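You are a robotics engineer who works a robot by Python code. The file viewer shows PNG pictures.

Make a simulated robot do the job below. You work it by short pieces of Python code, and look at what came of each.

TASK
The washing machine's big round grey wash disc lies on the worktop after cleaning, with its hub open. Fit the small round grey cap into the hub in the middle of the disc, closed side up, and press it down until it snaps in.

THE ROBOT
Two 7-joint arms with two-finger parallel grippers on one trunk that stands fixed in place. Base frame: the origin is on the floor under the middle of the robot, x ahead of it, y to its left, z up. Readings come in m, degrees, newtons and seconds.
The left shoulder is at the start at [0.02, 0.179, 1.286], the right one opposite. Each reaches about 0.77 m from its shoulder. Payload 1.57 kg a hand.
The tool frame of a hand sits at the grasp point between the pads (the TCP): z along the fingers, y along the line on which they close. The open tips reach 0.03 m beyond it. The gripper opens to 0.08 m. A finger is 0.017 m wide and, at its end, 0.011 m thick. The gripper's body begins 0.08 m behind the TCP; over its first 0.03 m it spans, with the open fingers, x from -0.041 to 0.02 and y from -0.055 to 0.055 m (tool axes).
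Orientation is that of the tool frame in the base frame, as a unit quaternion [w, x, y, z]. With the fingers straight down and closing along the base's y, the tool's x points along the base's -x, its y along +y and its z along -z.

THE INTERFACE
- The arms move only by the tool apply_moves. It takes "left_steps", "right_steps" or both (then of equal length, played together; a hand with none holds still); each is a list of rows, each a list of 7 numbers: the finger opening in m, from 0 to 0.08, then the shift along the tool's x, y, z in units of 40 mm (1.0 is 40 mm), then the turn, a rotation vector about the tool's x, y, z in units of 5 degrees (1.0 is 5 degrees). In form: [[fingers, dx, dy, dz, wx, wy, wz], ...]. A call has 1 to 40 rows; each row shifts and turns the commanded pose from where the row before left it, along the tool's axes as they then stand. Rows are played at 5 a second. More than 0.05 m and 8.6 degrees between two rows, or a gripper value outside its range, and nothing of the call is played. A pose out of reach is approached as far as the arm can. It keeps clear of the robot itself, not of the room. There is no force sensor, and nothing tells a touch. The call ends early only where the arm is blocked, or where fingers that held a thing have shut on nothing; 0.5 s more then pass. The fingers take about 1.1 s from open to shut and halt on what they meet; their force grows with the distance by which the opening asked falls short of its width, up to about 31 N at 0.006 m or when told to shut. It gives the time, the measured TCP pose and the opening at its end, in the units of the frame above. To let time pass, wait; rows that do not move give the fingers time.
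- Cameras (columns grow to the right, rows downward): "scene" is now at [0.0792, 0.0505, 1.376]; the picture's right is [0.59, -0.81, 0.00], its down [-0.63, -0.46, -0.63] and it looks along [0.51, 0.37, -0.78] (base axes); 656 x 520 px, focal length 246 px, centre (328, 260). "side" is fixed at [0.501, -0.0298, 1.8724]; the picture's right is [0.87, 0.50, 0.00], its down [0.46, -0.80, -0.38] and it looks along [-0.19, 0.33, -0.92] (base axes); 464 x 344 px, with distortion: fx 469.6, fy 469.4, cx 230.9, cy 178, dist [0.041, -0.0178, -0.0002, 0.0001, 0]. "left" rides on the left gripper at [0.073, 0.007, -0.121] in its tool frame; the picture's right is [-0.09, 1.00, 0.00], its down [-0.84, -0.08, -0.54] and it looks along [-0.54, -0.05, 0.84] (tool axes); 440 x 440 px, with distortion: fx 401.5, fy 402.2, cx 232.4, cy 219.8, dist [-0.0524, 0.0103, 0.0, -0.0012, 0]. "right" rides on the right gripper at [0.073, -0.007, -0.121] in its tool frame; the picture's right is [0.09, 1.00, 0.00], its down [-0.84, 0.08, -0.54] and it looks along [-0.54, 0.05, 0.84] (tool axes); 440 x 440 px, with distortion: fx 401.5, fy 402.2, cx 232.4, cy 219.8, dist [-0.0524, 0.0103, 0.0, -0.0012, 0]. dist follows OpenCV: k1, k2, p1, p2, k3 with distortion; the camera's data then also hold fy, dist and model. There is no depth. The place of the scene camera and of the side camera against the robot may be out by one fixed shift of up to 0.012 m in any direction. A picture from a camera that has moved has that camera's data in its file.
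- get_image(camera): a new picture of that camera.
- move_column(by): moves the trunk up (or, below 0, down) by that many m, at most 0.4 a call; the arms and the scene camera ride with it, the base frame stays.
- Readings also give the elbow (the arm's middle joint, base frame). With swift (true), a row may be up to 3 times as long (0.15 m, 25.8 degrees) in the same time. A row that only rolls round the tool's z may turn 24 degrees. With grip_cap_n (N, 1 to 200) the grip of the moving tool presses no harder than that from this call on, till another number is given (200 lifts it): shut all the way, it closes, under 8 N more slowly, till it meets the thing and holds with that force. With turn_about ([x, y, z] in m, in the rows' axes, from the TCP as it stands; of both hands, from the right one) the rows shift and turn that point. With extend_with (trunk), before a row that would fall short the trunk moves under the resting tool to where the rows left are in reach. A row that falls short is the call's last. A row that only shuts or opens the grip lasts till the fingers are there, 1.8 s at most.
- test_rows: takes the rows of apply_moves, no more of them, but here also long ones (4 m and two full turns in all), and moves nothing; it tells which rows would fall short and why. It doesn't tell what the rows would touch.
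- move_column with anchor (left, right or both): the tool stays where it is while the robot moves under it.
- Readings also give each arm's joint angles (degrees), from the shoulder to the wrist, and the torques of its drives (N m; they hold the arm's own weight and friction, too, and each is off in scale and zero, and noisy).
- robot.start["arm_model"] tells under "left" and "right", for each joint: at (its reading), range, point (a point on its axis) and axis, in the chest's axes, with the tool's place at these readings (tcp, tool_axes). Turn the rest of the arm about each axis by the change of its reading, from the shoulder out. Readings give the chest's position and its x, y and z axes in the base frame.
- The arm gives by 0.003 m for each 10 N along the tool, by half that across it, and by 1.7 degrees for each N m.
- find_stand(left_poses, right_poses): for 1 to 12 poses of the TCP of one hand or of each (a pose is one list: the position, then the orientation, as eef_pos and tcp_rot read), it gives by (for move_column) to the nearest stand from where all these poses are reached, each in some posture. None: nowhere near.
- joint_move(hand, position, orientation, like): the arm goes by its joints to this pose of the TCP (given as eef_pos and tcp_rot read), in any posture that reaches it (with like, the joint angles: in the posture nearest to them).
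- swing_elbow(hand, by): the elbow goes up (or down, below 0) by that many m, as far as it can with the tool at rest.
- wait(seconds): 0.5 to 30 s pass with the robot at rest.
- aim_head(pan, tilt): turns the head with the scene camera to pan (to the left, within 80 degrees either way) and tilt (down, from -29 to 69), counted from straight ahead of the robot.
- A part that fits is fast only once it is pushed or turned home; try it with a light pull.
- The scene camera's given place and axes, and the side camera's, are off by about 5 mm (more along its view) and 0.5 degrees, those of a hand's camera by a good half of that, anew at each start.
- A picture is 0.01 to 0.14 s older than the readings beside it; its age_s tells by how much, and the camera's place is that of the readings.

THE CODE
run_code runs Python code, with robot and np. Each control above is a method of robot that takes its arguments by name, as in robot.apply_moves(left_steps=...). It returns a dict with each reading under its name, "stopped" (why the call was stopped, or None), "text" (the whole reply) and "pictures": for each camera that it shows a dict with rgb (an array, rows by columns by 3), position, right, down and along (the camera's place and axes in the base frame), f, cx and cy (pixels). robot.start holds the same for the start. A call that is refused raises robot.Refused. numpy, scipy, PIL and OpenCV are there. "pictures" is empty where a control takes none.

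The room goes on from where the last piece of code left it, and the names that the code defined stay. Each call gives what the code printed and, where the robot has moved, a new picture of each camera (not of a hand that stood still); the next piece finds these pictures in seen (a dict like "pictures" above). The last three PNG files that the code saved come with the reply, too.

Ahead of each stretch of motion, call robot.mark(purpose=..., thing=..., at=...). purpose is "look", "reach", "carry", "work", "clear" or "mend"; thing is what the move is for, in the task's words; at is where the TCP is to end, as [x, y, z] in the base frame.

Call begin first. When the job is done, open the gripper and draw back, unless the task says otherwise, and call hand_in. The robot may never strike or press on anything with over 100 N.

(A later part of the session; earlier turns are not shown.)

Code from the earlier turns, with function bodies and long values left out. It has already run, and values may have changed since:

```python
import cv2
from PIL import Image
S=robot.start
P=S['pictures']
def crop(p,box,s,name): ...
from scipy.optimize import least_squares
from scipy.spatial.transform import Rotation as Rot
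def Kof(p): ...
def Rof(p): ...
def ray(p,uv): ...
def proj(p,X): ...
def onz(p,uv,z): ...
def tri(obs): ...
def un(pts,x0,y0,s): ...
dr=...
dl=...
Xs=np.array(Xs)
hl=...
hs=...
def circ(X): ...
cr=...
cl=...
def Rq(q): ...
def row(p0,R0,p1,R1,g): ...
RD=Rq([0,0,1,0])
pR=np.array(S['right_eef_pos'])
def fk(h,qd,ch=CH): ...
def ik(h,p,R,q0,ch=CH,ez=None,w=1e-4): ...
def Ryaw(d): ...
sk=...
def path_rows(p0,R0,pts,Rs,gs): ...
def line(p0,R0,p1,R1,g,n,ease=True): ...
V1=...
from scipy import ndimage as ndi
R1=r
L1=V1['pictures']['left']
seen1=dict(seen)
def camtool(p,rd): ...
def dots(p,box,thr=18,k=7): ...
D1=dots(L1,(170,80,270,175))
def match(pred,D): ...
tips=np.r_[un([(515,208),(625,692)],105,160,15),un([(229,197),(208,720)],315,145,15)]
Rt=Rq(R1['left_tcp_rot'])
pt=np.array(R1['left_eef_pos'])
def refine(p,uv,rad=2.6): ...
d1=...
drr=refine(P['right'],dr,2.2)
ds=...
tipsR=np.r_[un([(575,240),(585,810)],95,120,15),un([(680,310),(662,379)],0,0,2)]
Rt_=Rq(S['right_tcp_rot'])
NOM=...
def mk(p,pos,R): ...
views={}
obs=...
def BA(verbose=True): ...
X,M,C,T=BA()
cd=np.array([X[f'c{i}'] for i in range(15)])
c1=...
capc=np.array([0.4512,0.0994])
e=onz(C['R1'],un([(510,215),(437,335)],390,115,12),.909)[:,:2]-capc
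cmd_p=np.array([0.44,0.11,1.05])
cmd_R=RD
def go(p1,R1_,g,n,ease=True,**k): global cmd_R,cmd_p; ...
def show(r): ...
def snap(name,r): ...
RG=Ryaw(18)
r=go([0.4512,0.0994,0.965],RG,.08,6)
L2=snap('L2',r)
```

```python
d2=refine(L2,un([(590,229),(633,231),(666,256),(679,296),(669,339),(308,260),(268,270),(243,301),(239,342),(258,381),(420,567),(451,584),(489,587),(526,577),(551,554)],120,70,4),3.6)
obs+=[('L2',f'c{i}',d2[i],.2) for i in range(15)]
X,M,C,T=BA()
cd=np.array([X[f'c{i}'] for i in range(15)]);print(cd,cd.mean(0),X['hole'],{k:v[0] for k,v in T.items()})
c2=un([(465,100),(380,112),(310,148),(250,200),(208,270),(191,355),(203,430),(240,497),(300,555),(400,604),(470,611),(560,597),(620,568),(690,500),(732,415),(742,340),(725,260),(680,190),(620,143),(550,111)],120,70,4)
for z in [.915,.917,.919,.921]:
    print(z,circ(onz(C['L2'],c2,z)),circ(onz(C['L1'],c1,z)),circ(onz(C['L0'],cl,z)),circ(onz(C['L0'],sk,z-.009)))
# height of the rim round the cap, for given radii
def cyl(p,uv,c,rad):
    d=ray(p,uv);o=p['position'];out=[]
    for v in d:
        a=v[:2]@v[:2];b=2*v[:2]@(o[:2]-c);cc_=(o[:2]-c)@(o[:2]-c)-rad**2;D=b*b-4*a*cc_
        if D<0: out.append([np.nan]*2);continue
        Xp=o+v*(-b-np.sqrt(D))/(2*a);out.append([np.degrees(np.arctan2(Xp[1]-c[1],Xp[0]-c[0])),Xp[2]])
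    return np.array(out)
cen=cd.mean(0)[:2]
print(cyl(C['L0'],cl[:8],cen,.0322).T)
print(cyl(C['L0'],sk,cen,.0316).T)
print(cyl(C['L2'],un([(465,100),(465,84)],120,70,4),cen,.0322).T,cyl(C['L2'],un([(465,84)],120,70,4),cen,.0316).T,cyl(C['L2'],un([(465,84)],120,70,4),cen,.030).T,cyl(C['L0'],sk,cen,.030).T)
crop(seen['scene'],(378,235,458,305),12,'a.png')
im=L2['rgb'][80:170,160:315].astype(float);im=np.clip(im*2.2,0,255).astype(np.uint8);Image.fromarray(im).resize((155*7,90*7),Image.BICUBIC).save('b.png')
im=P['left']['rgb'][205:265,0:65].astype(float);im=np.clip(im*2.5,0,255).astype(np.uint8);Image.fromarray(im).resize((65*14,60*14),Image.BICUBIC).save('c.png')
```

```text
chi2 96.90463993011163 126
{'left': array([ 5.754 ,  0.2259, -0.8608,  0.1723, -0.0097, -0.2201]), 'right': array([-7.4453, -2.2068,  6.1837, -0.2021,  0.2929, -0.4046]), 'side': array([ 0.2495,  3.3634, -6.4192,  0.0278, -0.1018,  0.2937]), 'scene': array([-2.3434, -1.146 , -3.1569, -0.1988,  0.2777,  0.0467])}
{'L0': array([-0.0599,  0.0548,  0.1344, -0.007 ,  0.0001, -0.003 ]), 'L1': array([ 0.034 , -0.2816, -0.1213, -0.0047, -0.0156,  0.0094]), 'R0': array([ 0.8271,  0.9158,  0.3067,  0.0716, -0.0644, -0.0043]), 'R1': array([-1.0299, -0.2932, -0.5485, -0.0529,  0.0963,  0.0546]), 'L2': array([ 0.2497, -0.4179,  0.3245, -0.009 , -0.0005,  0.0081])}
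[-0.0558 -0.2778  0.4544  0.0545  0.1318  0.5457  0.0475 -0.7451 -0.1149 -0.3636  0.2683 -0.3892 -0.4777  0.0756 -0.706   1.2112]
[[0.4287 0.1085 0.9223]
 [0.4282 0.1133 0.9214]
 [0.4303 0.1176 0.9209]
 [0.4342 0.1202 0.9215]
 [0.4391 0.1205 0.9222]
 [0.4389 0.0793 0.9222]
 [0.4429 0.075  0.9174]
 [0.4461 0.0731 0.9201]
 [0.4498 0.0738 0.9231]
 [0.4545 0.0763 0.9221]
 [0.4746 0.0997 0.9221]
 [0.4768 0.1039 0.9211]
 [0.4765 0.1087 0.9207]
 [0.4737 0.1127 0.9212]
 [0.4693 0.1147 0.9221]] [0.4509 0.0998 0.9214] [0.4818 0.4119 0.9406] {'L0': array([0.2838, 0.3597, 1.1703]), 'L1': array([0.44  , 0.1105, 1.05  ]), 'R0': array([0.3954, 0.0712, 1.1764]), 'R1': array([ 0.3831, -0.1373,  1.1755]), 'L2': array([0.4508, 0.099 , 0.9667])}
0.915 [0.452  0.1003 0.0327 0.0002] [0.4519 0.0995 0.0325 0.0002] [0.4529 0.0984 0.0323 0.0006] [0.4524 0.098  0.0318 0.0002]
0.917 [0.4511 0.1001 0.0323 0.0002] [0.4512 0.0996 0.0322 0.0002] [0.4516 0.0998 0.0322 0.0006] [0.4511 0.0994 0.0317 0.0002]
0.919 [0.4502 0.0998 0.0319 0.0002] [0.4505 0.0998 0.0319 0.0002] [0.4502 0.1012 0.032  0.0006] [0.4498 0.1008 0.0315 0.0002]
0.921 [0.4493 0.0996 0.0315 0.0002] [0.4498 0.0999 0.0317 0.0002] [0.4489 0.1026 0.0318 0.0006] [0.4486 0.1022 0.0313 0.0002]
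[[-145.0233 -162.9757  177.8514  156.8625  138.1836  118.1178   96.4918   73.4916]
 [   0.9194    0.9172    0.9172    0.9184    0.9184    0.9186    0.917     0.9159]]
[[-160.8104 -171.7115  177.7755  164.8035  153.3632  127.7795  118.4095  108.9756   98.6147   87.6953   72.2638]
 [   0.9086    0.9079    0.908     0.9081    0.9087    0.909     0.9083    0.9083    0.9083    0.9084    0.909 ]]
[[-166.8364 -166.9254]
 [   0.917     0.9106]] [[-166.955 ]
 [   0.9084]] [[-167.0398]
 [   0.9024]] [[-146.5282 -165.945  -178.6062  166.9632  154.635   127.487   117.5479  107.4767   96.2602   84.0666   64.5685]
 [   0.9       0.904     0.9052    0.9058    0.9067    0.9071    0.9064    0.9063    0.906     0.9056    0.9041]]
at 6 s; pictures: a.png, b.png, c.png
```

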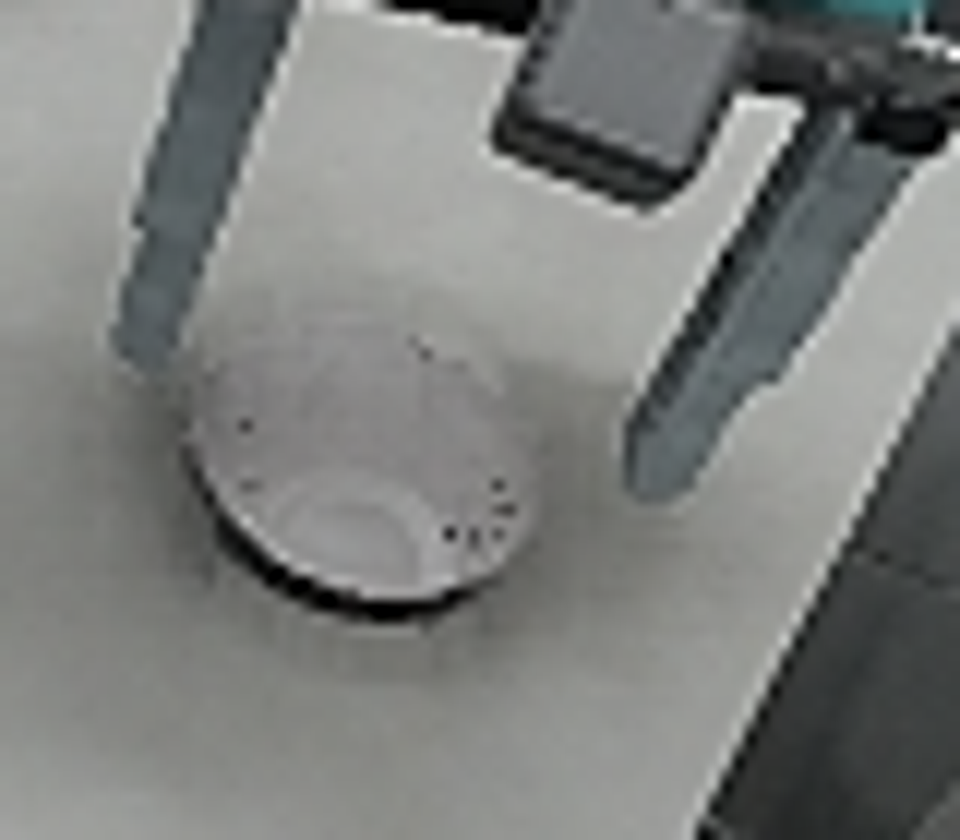

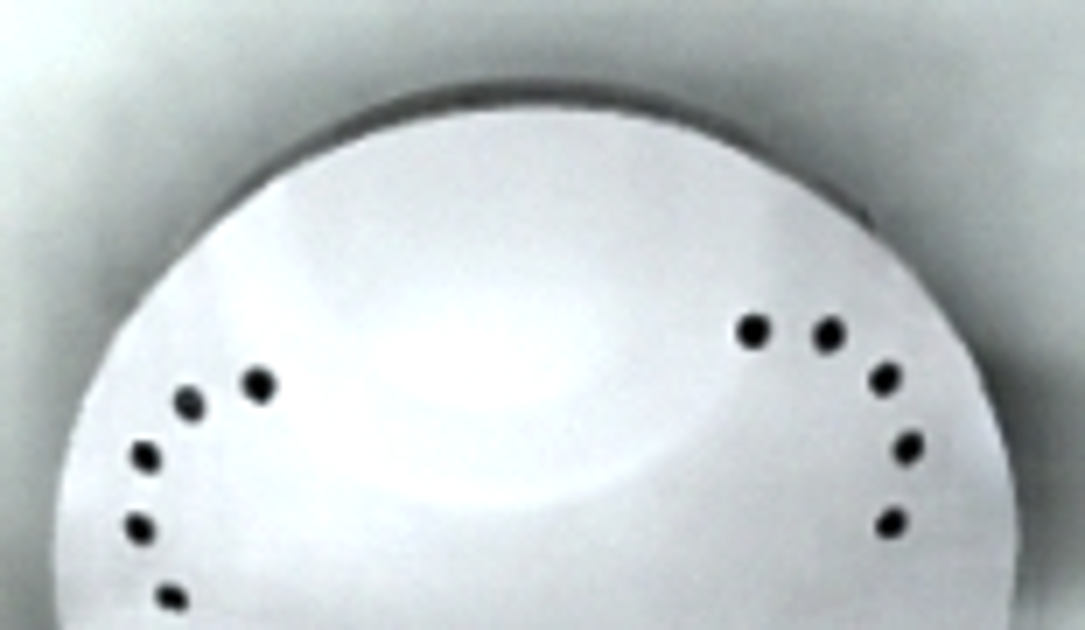

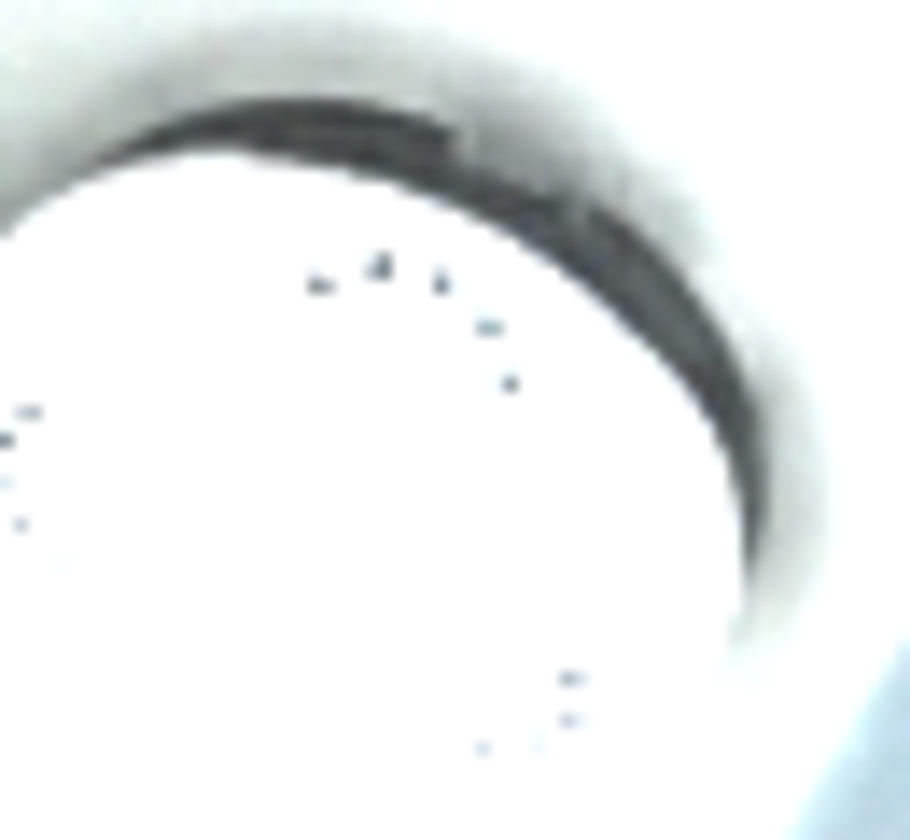

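```python
robot.mark(purpose='reach',thing='small round grey cap',at=[0.4512,0.1,0.942])
r=go([0.4512,0.1,0.942],RG,.072,4)
L3=snap('L3',r)
pm=np.array(r['left_eef_pos']);Rm=Rq(r['left_tcp_rot'])
def camat(pm,Rm): return mk(P['left'],pm+Rm.apply(M['left'][0]),Rm.as_matrix()@M['left'][1])
def finddots(p,pred,rad=3.8):
    g=ndi.gaussian_filter(p['rgb'].astype(float).mean(2),1.2);g=g-ndi.gaussian_filter(g,4)
    best=min(((ndi.map_coordinates(g,(pred+[a,b]).T[::-1],order=1).sum(),a,b) for a in range(-14,15) for b in range(-14,15)))
    return refine(p,pred+best[1:],rad)
d3=finddots(L3,proj(camat(pm,Rm),cd))
obs=[o for o in obs if o[0]!='R1']
obs+=[('L3',f'c{i}',d3[i],.2) for i in range(15)]
X,M,C,T=BA()
cd=np.array([X[f'c{i}'] for i in range(15)]);print(cd.mean(0),X['hole'],{k:v[0] for k,v in T.items()})
print('cap dots in tool',T['L3'][1].inv().apply(cd.mean(0)-T['L3'][0]))
crop(L3,(120,70,350,300),4,'a.png')
```

```text
stopped None t 7.6 cmd [0.4512 0.1    0.942 ] pos [0.4512, 0.0997, 0.9412] roterr [ 0.2263  0.0358 -0.1679] open 0.0719 
 q [72.2, 29.3, -89.0, 82.6, 75.3, -80.6, 72.2] tau [13.14, -0.02, 6.07, 0.6, -0.04, 0.27, -0.1] chest [-0.0001, 0.0001, 1.285]
chi2 35.82530288327695 150
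{'left': array([ 5.7971, -0.211 , -0.7698, -0.0143, -0.035 , -0.1636]), 'right': array([-6.6968, -2.5444,  6.2557, -0.426 ,  0.0362, -0.1826]), 'side': array([ 0.5761,  3.2953, -5.5933,  0.0298, -0.087 ,  0.1606]), 'scene': array([-2.264 , -1.1534, -3.0896, -0.1966,  0.2709,  0.043 ])}
{'L0': array([ 0.0239,  0.1571,  0.1139,  0.0088, -0.0083,  0.0093]), 'L1': array([-0.1443, -0.1485,  0.0713, -0.0082,  0.0036, -0.0026]), 'R0': array([-0.0449,  0.5972, -0.0376,  0.042 ,  0.0105,  0.0192]), 'R1': array([ 0.,  0., -0.,  0., -0.,  0.]), 'L2': array([ 0.209 , -0.202 , -0.1329, -0.007 , -0.0087, -0.002 ]), 'L3': array([-0.0267, -0.4252,  0.0721,  0.0122,  0.0016, -0.0111])}
[-0.146   0.106   0.4335  0.4482  0.143   0.2919  0.1063 -1.005  -0.0786  0.0439  0.4622 -0.091  -0.6271 -0.4266 -0.742   0.6264]
[0.4512 0.1002 0.9202] [0.4829 0.4127 0.9398] {'L0': array([0.2839, 0.3598, 1.1703]), 'L1': array([0.4398, 0.1106, 1.0502]), 'R0': array([0.3945, 0.0709, 1.176 ]), 'R1': array([ 0.3841, -0.137 ,  1.1761]), 'L2': array([0.4508, 0.0992, 0.9662]), 'L3': array([0.4509, 0.0994, 0.9417])}
cap dots in tool [-0.0005  0.0005  0.0214]
at 8 s; pictures: scene, left, side, a.png
```

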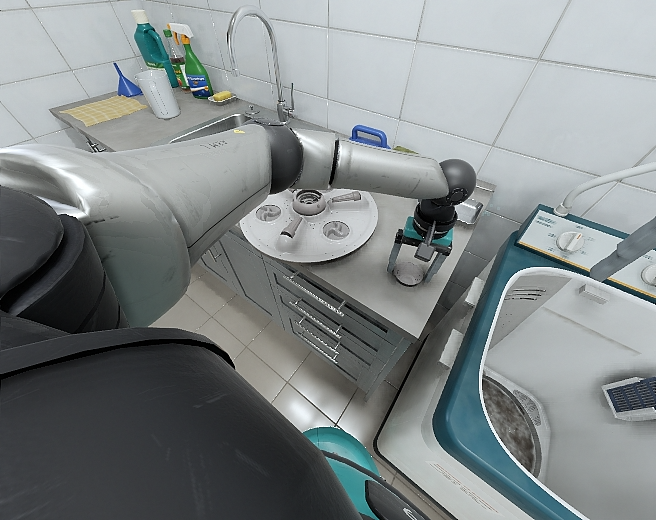

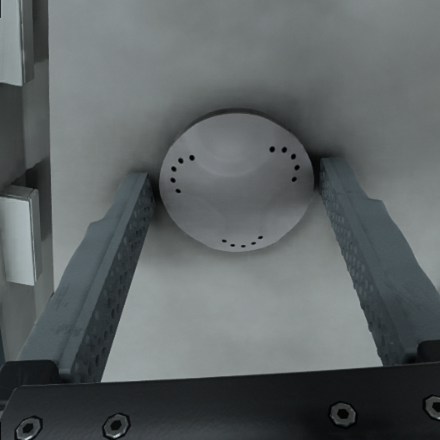

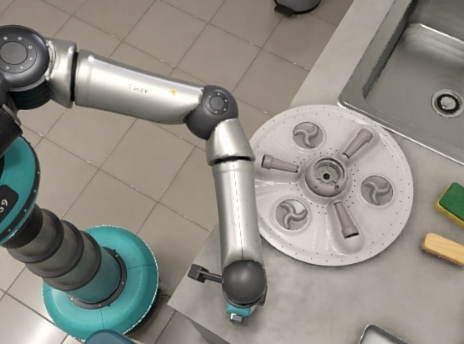

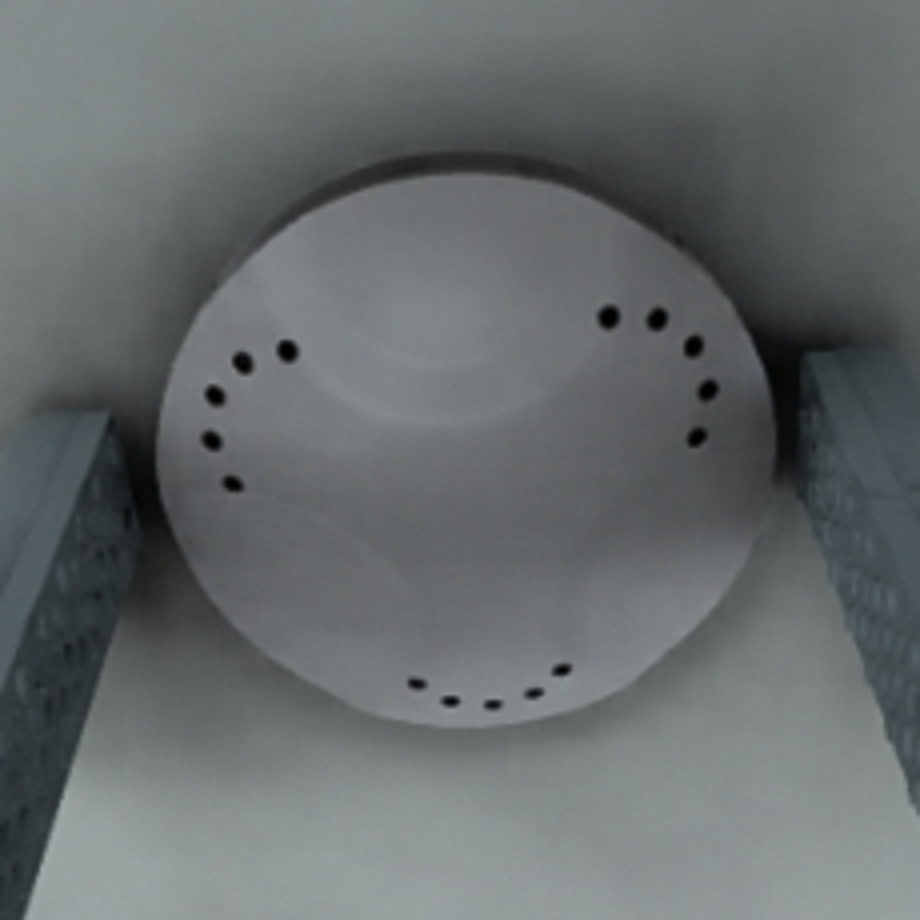

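```python
robot.mark(purpose='reach',thing='small round grey cap',at=[0.4512,0.1,0.942])
r=robot.apply_moves(left_steps=[[0.0,0,0,0,0,0,0]],grip_cap_n=12);show(r)
L4=robot.get_image(camera='left')['pictures']['left']
capM=cd-cd.mean(0)   # cap model, base axes as it lay
camT=mk(P['left'],*M['left'])
def cappose(p,x0=None):
    R0=T['L3'][1].inv()
    if x0 is None: x0=np.array([0,0,0.0214,0,0,0.])
    def pts(x): return x[:3]+(Rot.from_rotvec(np.radians(x[3:]))*R0).apply(capM)
    d=finddots(p,proj(camT,pts(x0)))
    s=least_squares(lambda x:(proj(camT,pts(x))-d).ravel(),x0,x_scale=[1e-3]*3+[1]*3)
    return s.x,np.sqrt(np.mean(s.fun**2))
print(cappose(L3),cappose(L4));print(capM)
crop(L4,(120,70,350,300),4,'a.png')
```

```text
stopped None t 8.7 cmd [0.4512 0.1    0.942 ] pos [0.4511, 0.0996, 0.941] roterr [ 0.2263  0.0358 -0.1679] open 0.0632 
 q [72.2, 29.3, -89.0, 82.6, 75.3, -80.6, 72.2] tau [13.33, 0.22, 6.08, 0.62, 0.0, 0.24, -0.11] chest [-0.0001, 0.0001, 1.285]
(array([-0.0005,  0.0005,  0.0214,  0.0944,  0.0023,  0.0203]), np.float64(0.037777113372486654)) (array([-0.0006, -0.0002,  0.0212,  0.1881,  0.0545, -0.0632]), np.float64(0.05261458003433293))
[[-0.0223  0.0087  0.0009]
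 [-0.0227  0.0135 -0.0001]
 [-0.0206  0.0179 -0.0005]
 [-0.0167  0.0205 -0.    ]
 [-0.0117  0.0208  0.0006]
 [-0.0121 -0.0206  0.0006]
 [-0.0094 -0.0246 -0.0005]
 [-0.0052 -0.0268 -0.0006]
 [-0.0004 -0.0264 -0.0003]
 [ 0.0036 -0.0236  0.0005]
 [ 0.0239 -0.0002  0.0005]
 [ 0.0261  0.0041 -0.0004]
 [ 0.0258  0.0089 -0.0007]
 [ 0.0231  0.0129 -0.0005]
 [ 0.0186  0.0149  0.0005]]
at 9 s; pictures: scene, left, side, a.png
```

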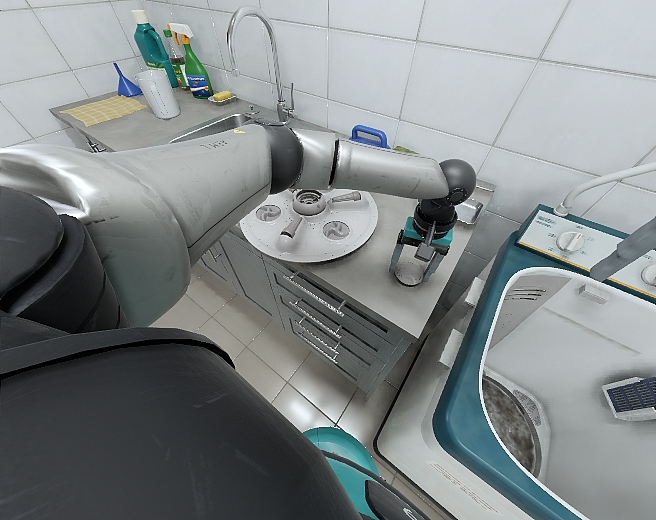

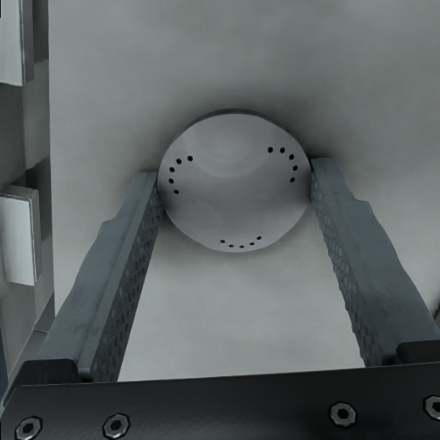

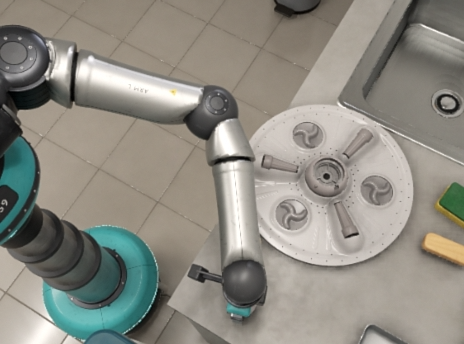

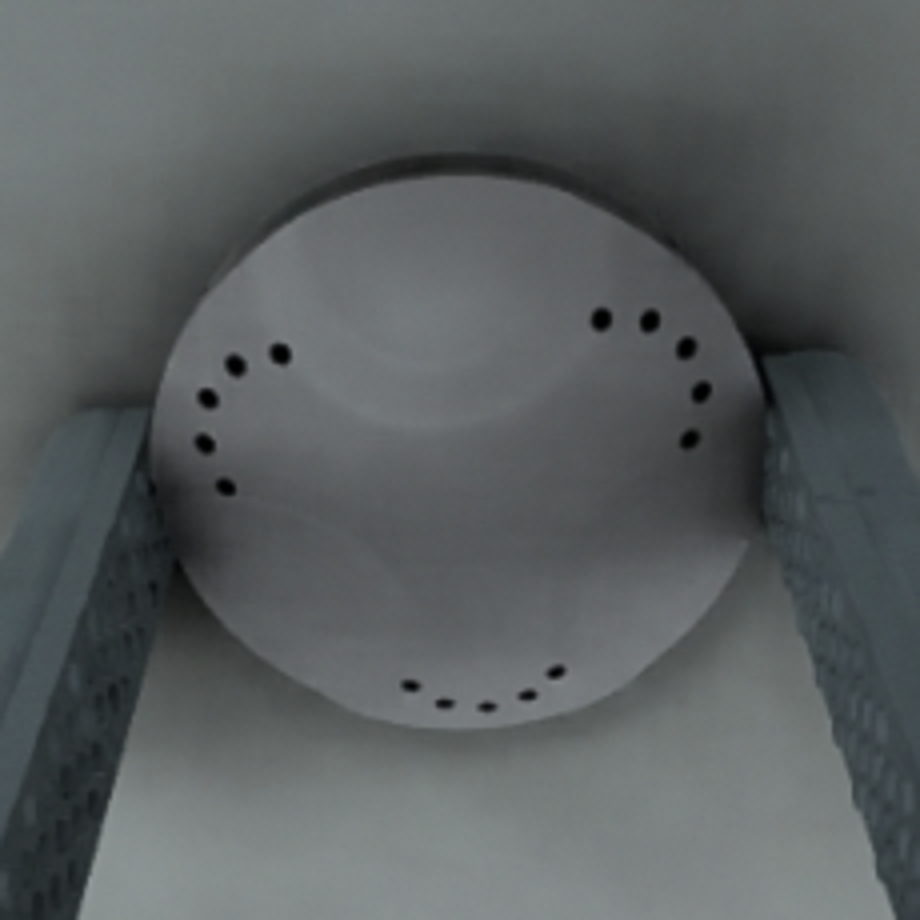

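```python
for z in [.962,.965,.968]: print(z,circ(onz(C['L0'],hl,z)),circ(onz(C['side'],hs,z)))
B=np.array([cmd_p,[0.4512,0.1,1.06],[0.46,0.2,1.05],[0.4825,0.412,1.035]])
n=16;s=(1-np.cos(np.pi*np.arange(1,n+1)/n))/2
tt=np.linspace(0,1,400)[:,None];cv=(1-tt)**3*B[0]+3*(1-tt)**2*tt*B[1]+3*(1-tt)*tt**2*B[2]+tt**3*B[3]
al=np.r_[0,np.cumsum(np.linalg.norm(np.diff(cv,axis=0),axis=1))]
pts=np.array([np.interp(s*al[-1],al,cv[:,i]) for i in range(3)]).T
rows=path_rows(cmd_p,cmd_R,pts,[RG]*n,[0.0]*n)
t_=robot.test_rows(left_steps=rows)['text'];print(t_,max(np.linalg.norm(x[1:4]) for x in rows)*.04)
if 'every row is in reach' in t_:
    robot.mark(purpose='carry',thing='small round grey cap',at=[0.4825,0.412,1.035])
    r=robot.apply_moves(left_steps=rows);cmd_p=B[3].copy();show(r)
    L5=snap('L5',r);print(cappose(L5))
    crop(L5,(0,0,440,440),2,'a.png')
```

```text
0.962 [0.4853 0.4128 0.033  0.0005] [0.4833 0.4137 0.033  0.0002]
0.965 [0.4828 0.4124 0.0327 0.0005] [0.4834 0.4122 0.0329 0.0002]
0.968 [0.4802 0.412  0.0324 0.0005] [0.4835 0.4108 0.0328 0.0002]
every row is in reach 0.03650283160974679
stopped None t 12.3 cmd [0.4825 0.412  1.035 ] pos [0.4816, 0.4133, 1.0344] roterr [ 0.2263  0.0358 -0.1679] open 0.0632 
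 q [80.0, 53.7, -80.7, 57.1, 84.1, -87.8, 20.8] tau [12.37, 2.04, 5.34, 0.15, -0.07, 0.33, -0.05] chest [0.0013, 0.0001, 1.2877]
(array([-0.0005, -0.0002,  0.0208,  0.2878,  0.5776, -0.094 ]), np.float64(0.25358796055787125))
at 12 s; pictures: scene, left, side, a.png
```

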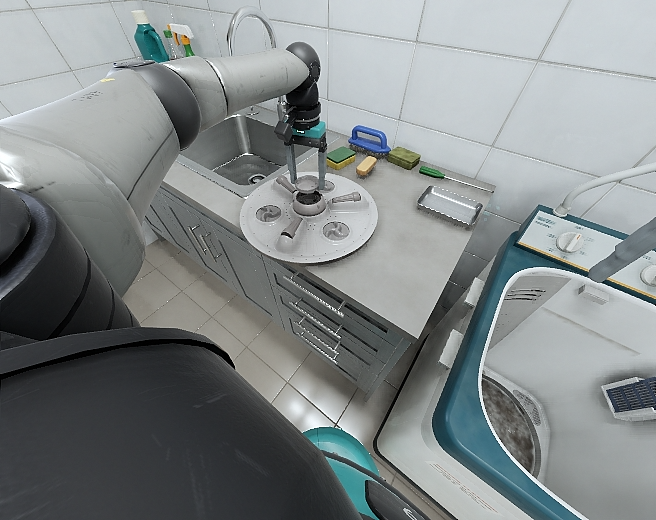

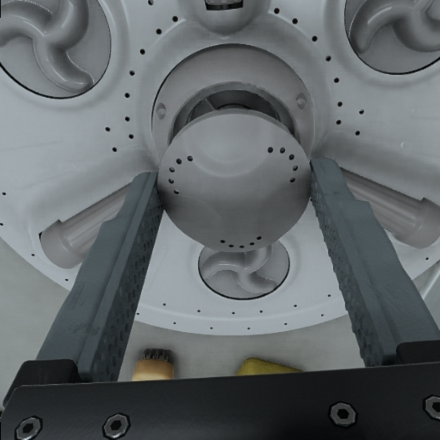

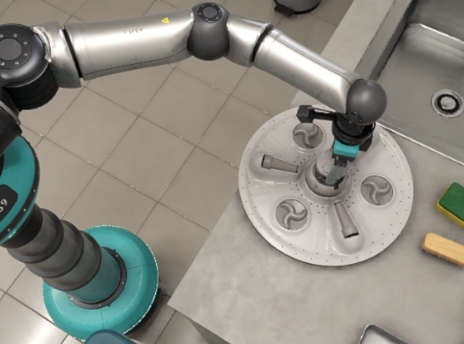

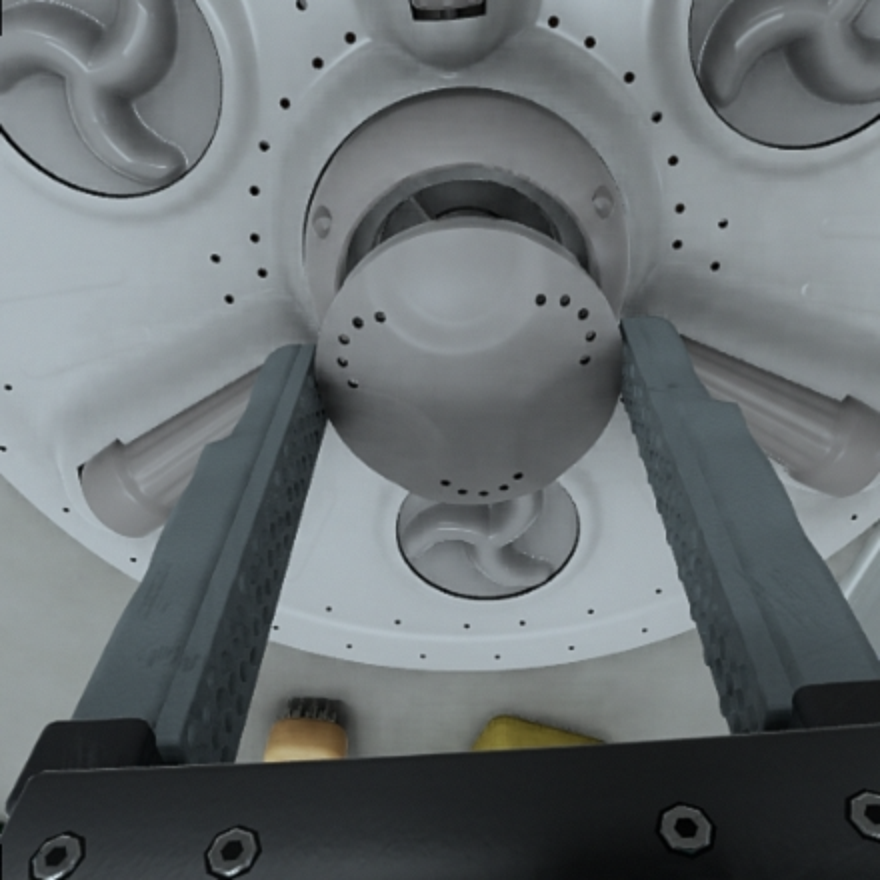

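```python
from PIL import ImageDraw
h5=refine(L5,un([(350,37),(317,63),(285,103),(264,146),(254,190),(254,238),(262,273),(215,258),(229,299),(553,21),(590,42),(629,77),(657,117),(673,160),(680,208),(677,244),(723,223),(715,266),(329,609),(398,622),(467,626),(522,623),(591,611),(659,591),(349,646),(423,656),(498,657),(571,648),(645,630)],0,0,2),3.2)
C5=camat(np.array(r['left_eef_pos']),Rq(r['left_tcp_rot']))
G=np.r_[onz(C5,h5[:18],.935),onz(C5,h5[18:],.925)]
def overlay(p,box,s,name,sets):
    im=Image.fromarray(p['rgb']).crop(box); im=im.resize((im.width*s,im.height*s),Image.BICUBIC);d=ImageDraw.Draw(im)
    for uv,col,lab in sets:
        for i,u in enumerate(uv):
            x,y=(u+.5-box[:2])*s;d.ellipse([x-1.5,y-1.5,x+1.5,y+1.5],fill=col)
            if lab:d.text((x+3,y),str(i),fill=col)
    im.save(name)
overlay(P['left'],(210,165,410,365),5,'a.png',[(proj(C['L0'],G),'red',True)])
overlay(P['side'],(285,138,365,218),12,'b.png',[(proj(C['side'],G),'red',True)])
crop(L5,(140,30,330,190),5,'c.png')
```

```text
at 12 s; pictures: a.png, b.png, c.png
```

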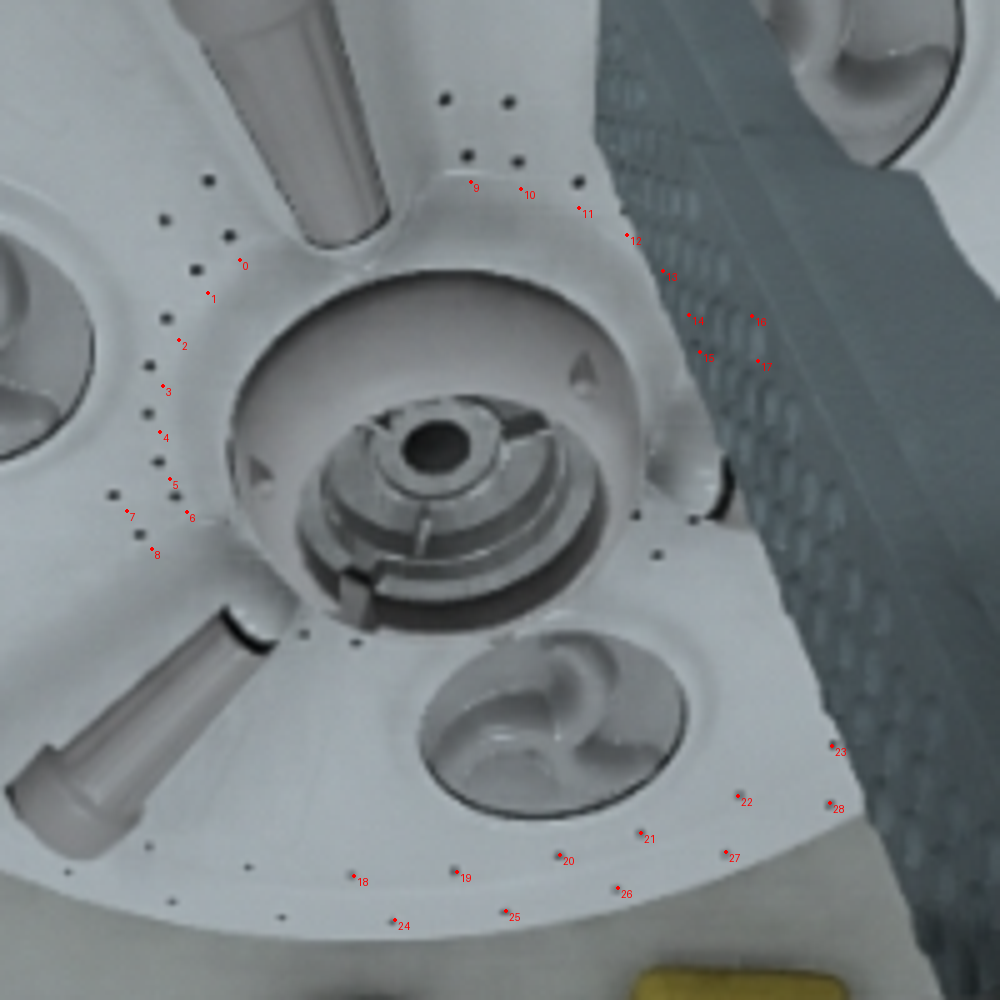

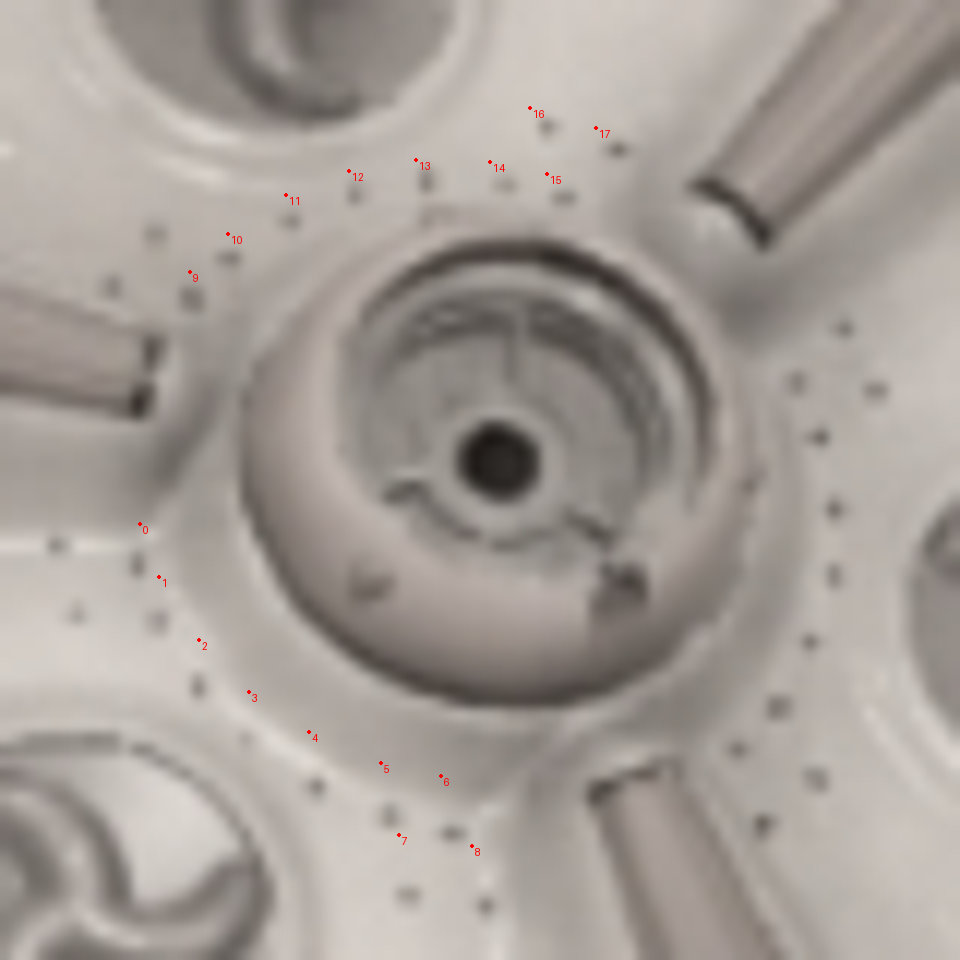

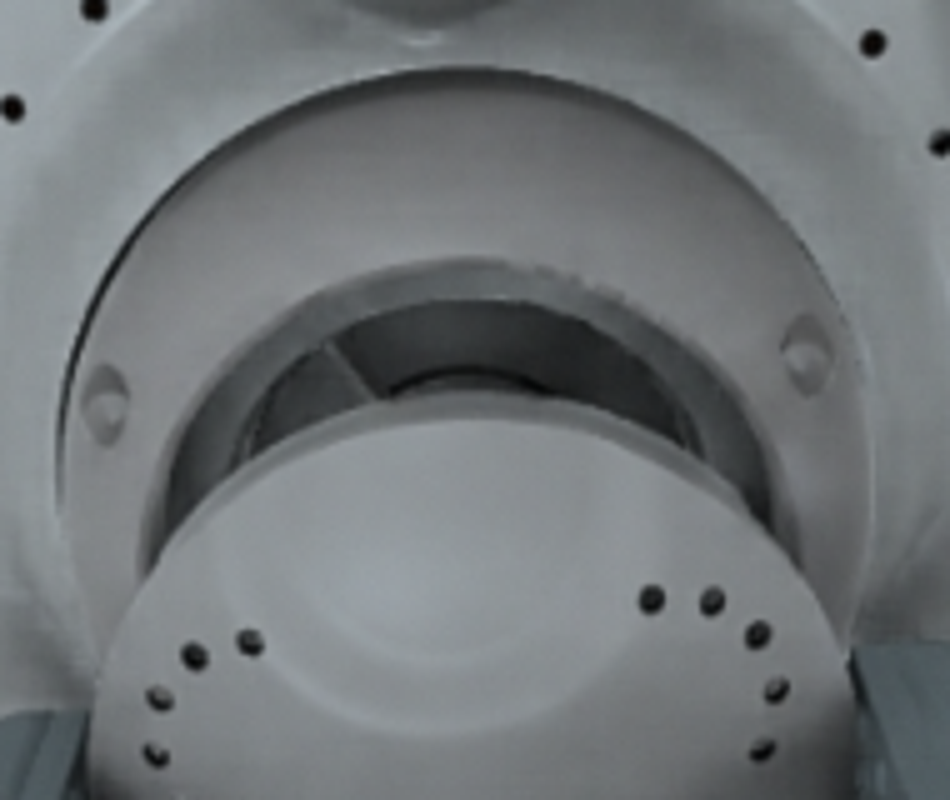

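```python
h0=refine(P['left'],un([(229,236),(196,270),(166,318),(149,366),(147,414),(158,462),(175,496),(113,495),(139,534),(467,155),(518,162),(578,182)],210,165,5),2.2)
h0b=refine(P['left'],proj(C['L0'],G[18:]),2.0)
hS=un([(138,566),(158,621),(198,686),(245,740),(316,787),(390,817),(452,833),(408,895),(486,906),(191,300),(230,258),(291,222),(355,196),(426,184),(505,185),(564,197),(547,127),(618,150)],285,138,12)
obs+=[('L5',f'h{i}',h5[i],.2) for i in range(29) if i!=23]+[('L0',f'h{i}',h0[i],.2) for i in range(12)]+[('L0',f'h{i+18}',h0b[i],.3) for i in range(11) if i!=5]+[('side',f'h{i}',hS[i],.4) for i in range(18)]
X,M,C,T=BA()
ring=np.array([X[f'h{i}'] for i in [0,1,2,3,4,5,6,9,10,11,12,13,14,15]]);print(ring[:,2],circ(ring),X['hole'],T['L5'][0])
print([X[f'h{i}'][2].round(4) for i in range(18,29) if i!=23])
r5=un([(163,520),(168,470),(190,420),(230,365),(290,312),(360,275),(420,259),(480,256),(540,266),(610,292),(680,338),(730,395),(762,460),(773,510)],140,30,5)
o5=un([(56,460),(65,370),(100,280),(160,200),(230,138),(330,87),(460,65),(570,78),(680,125),(760,192),(830,290)],140,30,5)
for z in [.960,.962,.964,.966]: print(z,circ(onz(C['L5'],r5,z)),circ(onz(C['L0'],hl,z)),circ(onz(C['side'],hs,z)))
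led=un([(237,455),(265,390),(325,340),(400,305),(470,297),(560,305),(640,350),(700,430)],140,30,5)
for z in [.952,.954,.956,.958]: print('ledge',z,circ(onz(C['L5'],led,z)))
for z in [.93,.935,.94]: print('dome',z,circ(onz(C['L5'],o5,z)))
cd=np.array([X[f'c{i}'] for i in range(15)]);capM=cd-cd.mean(0);camT=mk(P['left'],*M['left'])
cp=cappose(L4)[0];print(cd.mean(0),cp,cappose(L5))
capw=T['L5'][0]+T['L5'][1].apply(cp[:3]);print('cap world',capw)
df=np.abs(L5['rgb'].astype(int)-L4['rgb'].astype(int))
crop(seen['scene'],(275,155,345,225),13,'a.png')
Image.fromarray(np.dstack([L4['rgb'][...,1],L5['rgb'][...,1],L5['rgb'][...,1]])).crop((140,90,330,270)).resize((950,900),Image.BICUBIC).save('b.png')
```

```text
chi2 43.367303938495944 202
{'left': array([ 5.8912, -0.1285, -0.7182,  0.0047, -0.0725, -0.1437]), 'right': array([-6.7341, -2.5092,  6.3145, -0.4192,  0.0407, -0.1707]), 'side': array([ 0.4089,  4.206 , -5.5658, -0.025 , -0.0922,  0.182 ]), 'scene': array([-2.2157, -1.1829, -3.0695, -0.1971,  0.2672,  0.0393])}
{'L0': array([ 0.1504,  0.051 , -0.0096, -0.0032,  0.0175,  0.0046]), 'L1': array([-0.2002, -0.2217,  0.0246, -0.0101,  0.0062, -0.0032]), 'R0': array([-0.0413,  0.5939, -0.0714,  0.0415,  0.0108,  0.0178]), 'R1': array([-0.,  0.,  0.,  0.,  0.,  0.]), 'L2': array([ 0.1887, -0.2601, -0.0695, -0.0081, -0.0089, -0.0008]), 'L3': array([-0.0288, -0.4871,  0.1731,  0.0108,  0.0015, -0.0095]), 'L5': array([-0.0507,  0.2937,  0.0392,  0.0248, -0.026 , -0.0001])}
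[-0.1557  0.1248  0.4471  0.4435  0.1311  0.2623  0.1063 -1.045  -0.1189  0.0508  0.4308 -0.0707 -0.5867 -0.4382 -0.7002  0.6311]
[0.922  0.9221 0.9221 0.9216 0.9217 0.9218 0.9216 0.9224 0.9222 0.9223 0.9211 0.9215 0.922  0.9225] [0.4827 0.4124 0.0638 0.0001] [0.4827 0.4124 0.9402] [0.4818 0.4125 1.0345]
[np.float64(0.9209), np.float64(0.9189), np.float64(0.9215), np.float64(0.9212), np.float64(0.9203), np.float64(0.9236), np.float64(0.9231), np.float64(0.9251), np.float64(0.9254), np.float64(0.9242)]
0.96 [0.4825 0.4122 0.032  0.0001] [0.4871 0.4128 0.0332 0.0005] [0.4831 0.4145 0.0331 0.0002]
0.962 [0.4817 0.412  0.0317 0.0001] [0.4854 0.4125 0.033  0.0005] [0.4831 0.4135 0.033  0.0002]
0.964 [0.4809 0.4118 0.0314 0.0001] [0.4837 0.4123 0.0328 0.0005] [0.4831 0.4125 0.0329 0.0002]
0.966 [0.4801 0.4116 0.031  0.0001] [0.482  0.412  0.0326 0.0005] [0.4832 0.4116 0.0329 0.0002]
ledge 0.952 [0.483  0.413  0.0271 0.0003]
ledge 0.954 [0.4822 0.4128 0.0269 0.0003]
ledge 0.956 [0.4814 0.4126 0.0266 0.0003]
ledge 0.958 [0.4806 0.4124 0.0263 0.0003]
dome 0.93 [0.4857 0.4125 0.0477 0.0001]
dome 0.935 [0.4839 0.4121 0.0467 0.0001]
dome 0.94 [0.4821 0.4117 0.0456 0.0001]
[0.451  0.1001 0.9206] [-0.0005 -0.0002  0.021   0.1847  0.0507 -0.0633] (array([-0.0004, -0.0002,  0.0206,  0.2836,  0.5737, -0.0941]), np.float64(0.2533546143022747))
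cap world [0.4823 0.4126 1.0135]
at 12 s; pictures: a.png, b.png
```

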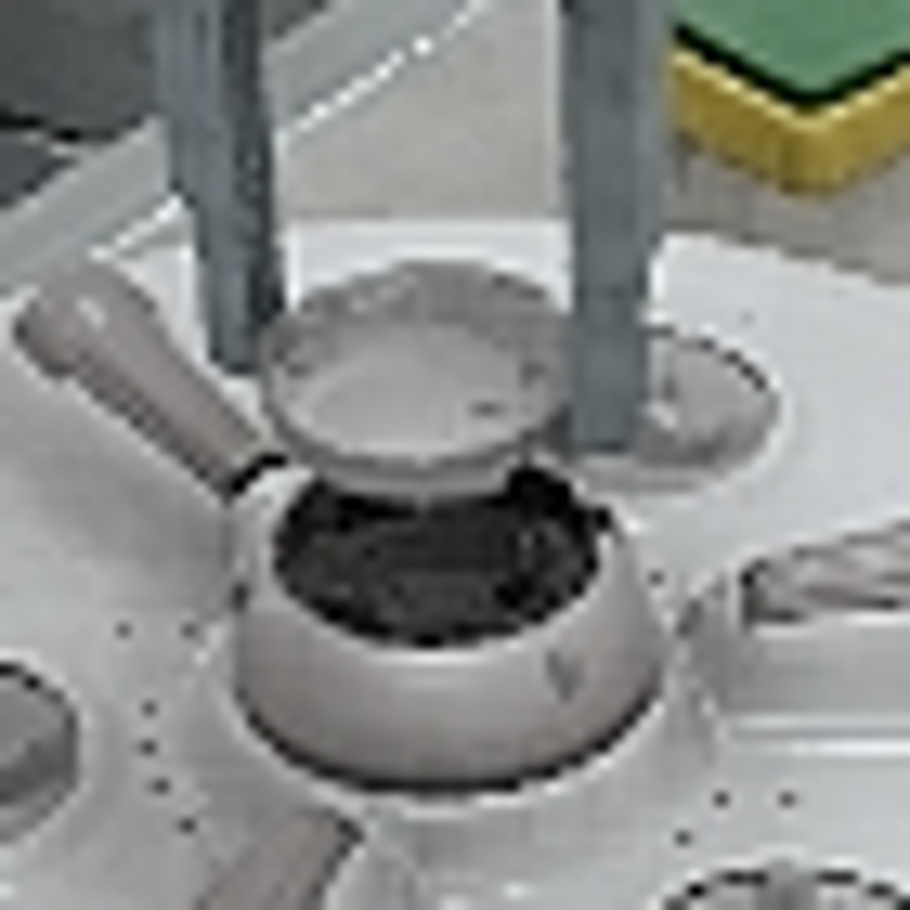

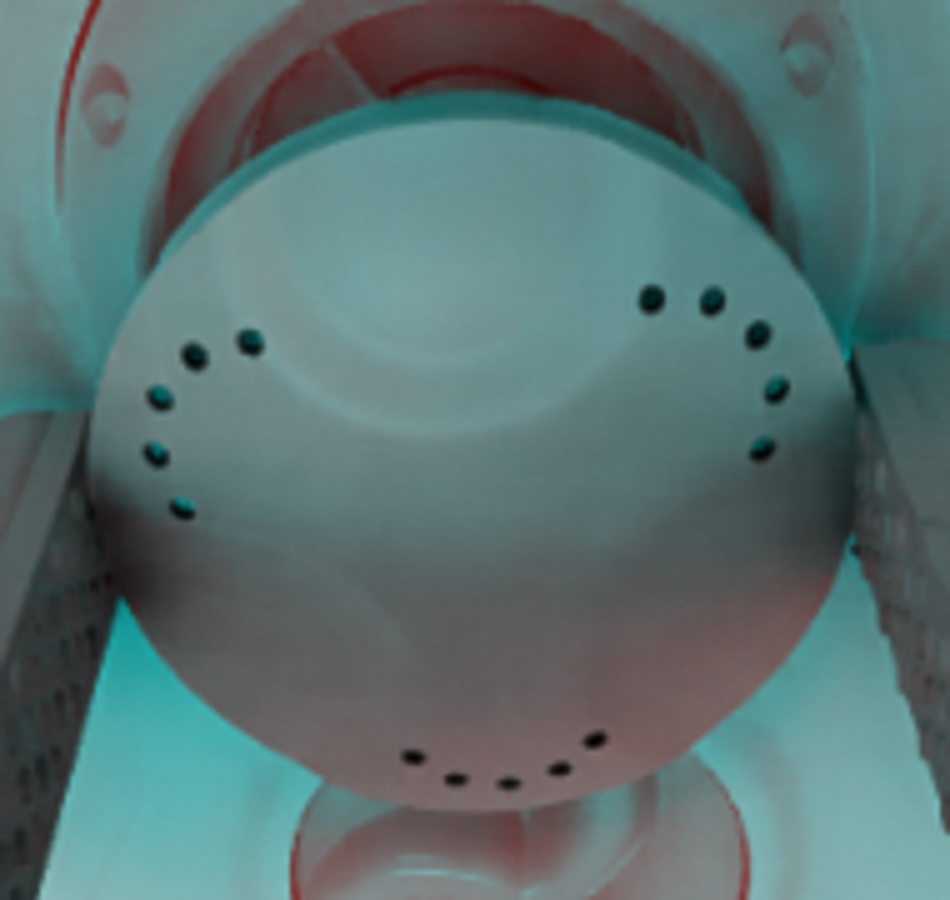

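```python
robot.mark(purpose='carry',thing='small round grey cap',at=[0.4828,0.4118,1.003])
r=go([0.4828,0.4118,1.003],RG,0.0,4)
L6=snap('L6',r)
Hn=[i for i in range(29) if i!=23];HX=np.array([X[f'h{i}'] for i in Hn]);hub=np.array([0.4827,0.4124])
def locate(p,rd,use=None):
    pm=np.array(rd['left_eef_pos']);Rm=Rq(rd['left_tcp_rot'])
    pr=proj(camat(pm,Rm),HX);ok=(pr>6).all(1)&(pr<434).all(1)
    g=p['rgb'].astype(float).mean(2);gg=ndi.gaussian_filter(g,.8)-ndi.median_filter(g,13)
    d=finddots(p,pr[ok],3.4);con=ndi.map_coordinates(gg,d.T[::-1],order=1)
    Xk=HX[ok][con<-35];d=d[con<-35]
    def pose(x): return pm+x[:3]*1e-3,Rot.from_rotvec(np.radians(x[3:]))*Rm
    s=least_squares(lambda x:np.r_[(proj(camat(*pose(x)),Xk)-d).ravel()/.2,x/[2,2,2,.3,.3,.3]],np.zeros(6),loss='soft_l1')
    print('n',len(d),'rms',np.sqrt(np.mean(s.fun[:-6]**2))*.2,'corr',s.x)
    return pose(s.x)
p6,R6=locate(L6,r);print(p6,'cap',p6+R6.apply(cp[:3]),'tilt',R6.apply([0,0,1]),cappose(L6))
crop(L6,(120,40,350,270),4,'a.png');crop(seen['scene'],(275,155,345,225),13,'b.png')
```

```text
stopped None t 13.5 cmd [0.4828 0.4118 1.003 ] pos [0.4829, 0.4122, 1.0036] roterr [ 0.2263  0.0358 -0.1679] open 0.0632 
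 q [77.9, 52.6, -84.0, 55.2, 85.8, -82.9, 20.3] tau [12.42, 1.95, 5.37, 0.11, -0.05, 0.33, -0.07] chest [0.0013, 0.0001, 1.2875]
n 28 rms 0.08881194825559384 corr [-0.7829 -0.4965 -0.569   0.1071 -0.0403  0.0568]
[0.4821 0.4117 1.003 ] cap [0.4826 0.4118 0.982 ] tilt [ 0.0001  0.0058 -1.    ] (array([-0.0005, -0.0002,  0.0209,  0.0759,  0.1527, -0.081 ]), np.float64(0.08994191136353015))
at 13 s; pictures: scene, left, side, a.png, b.png
```

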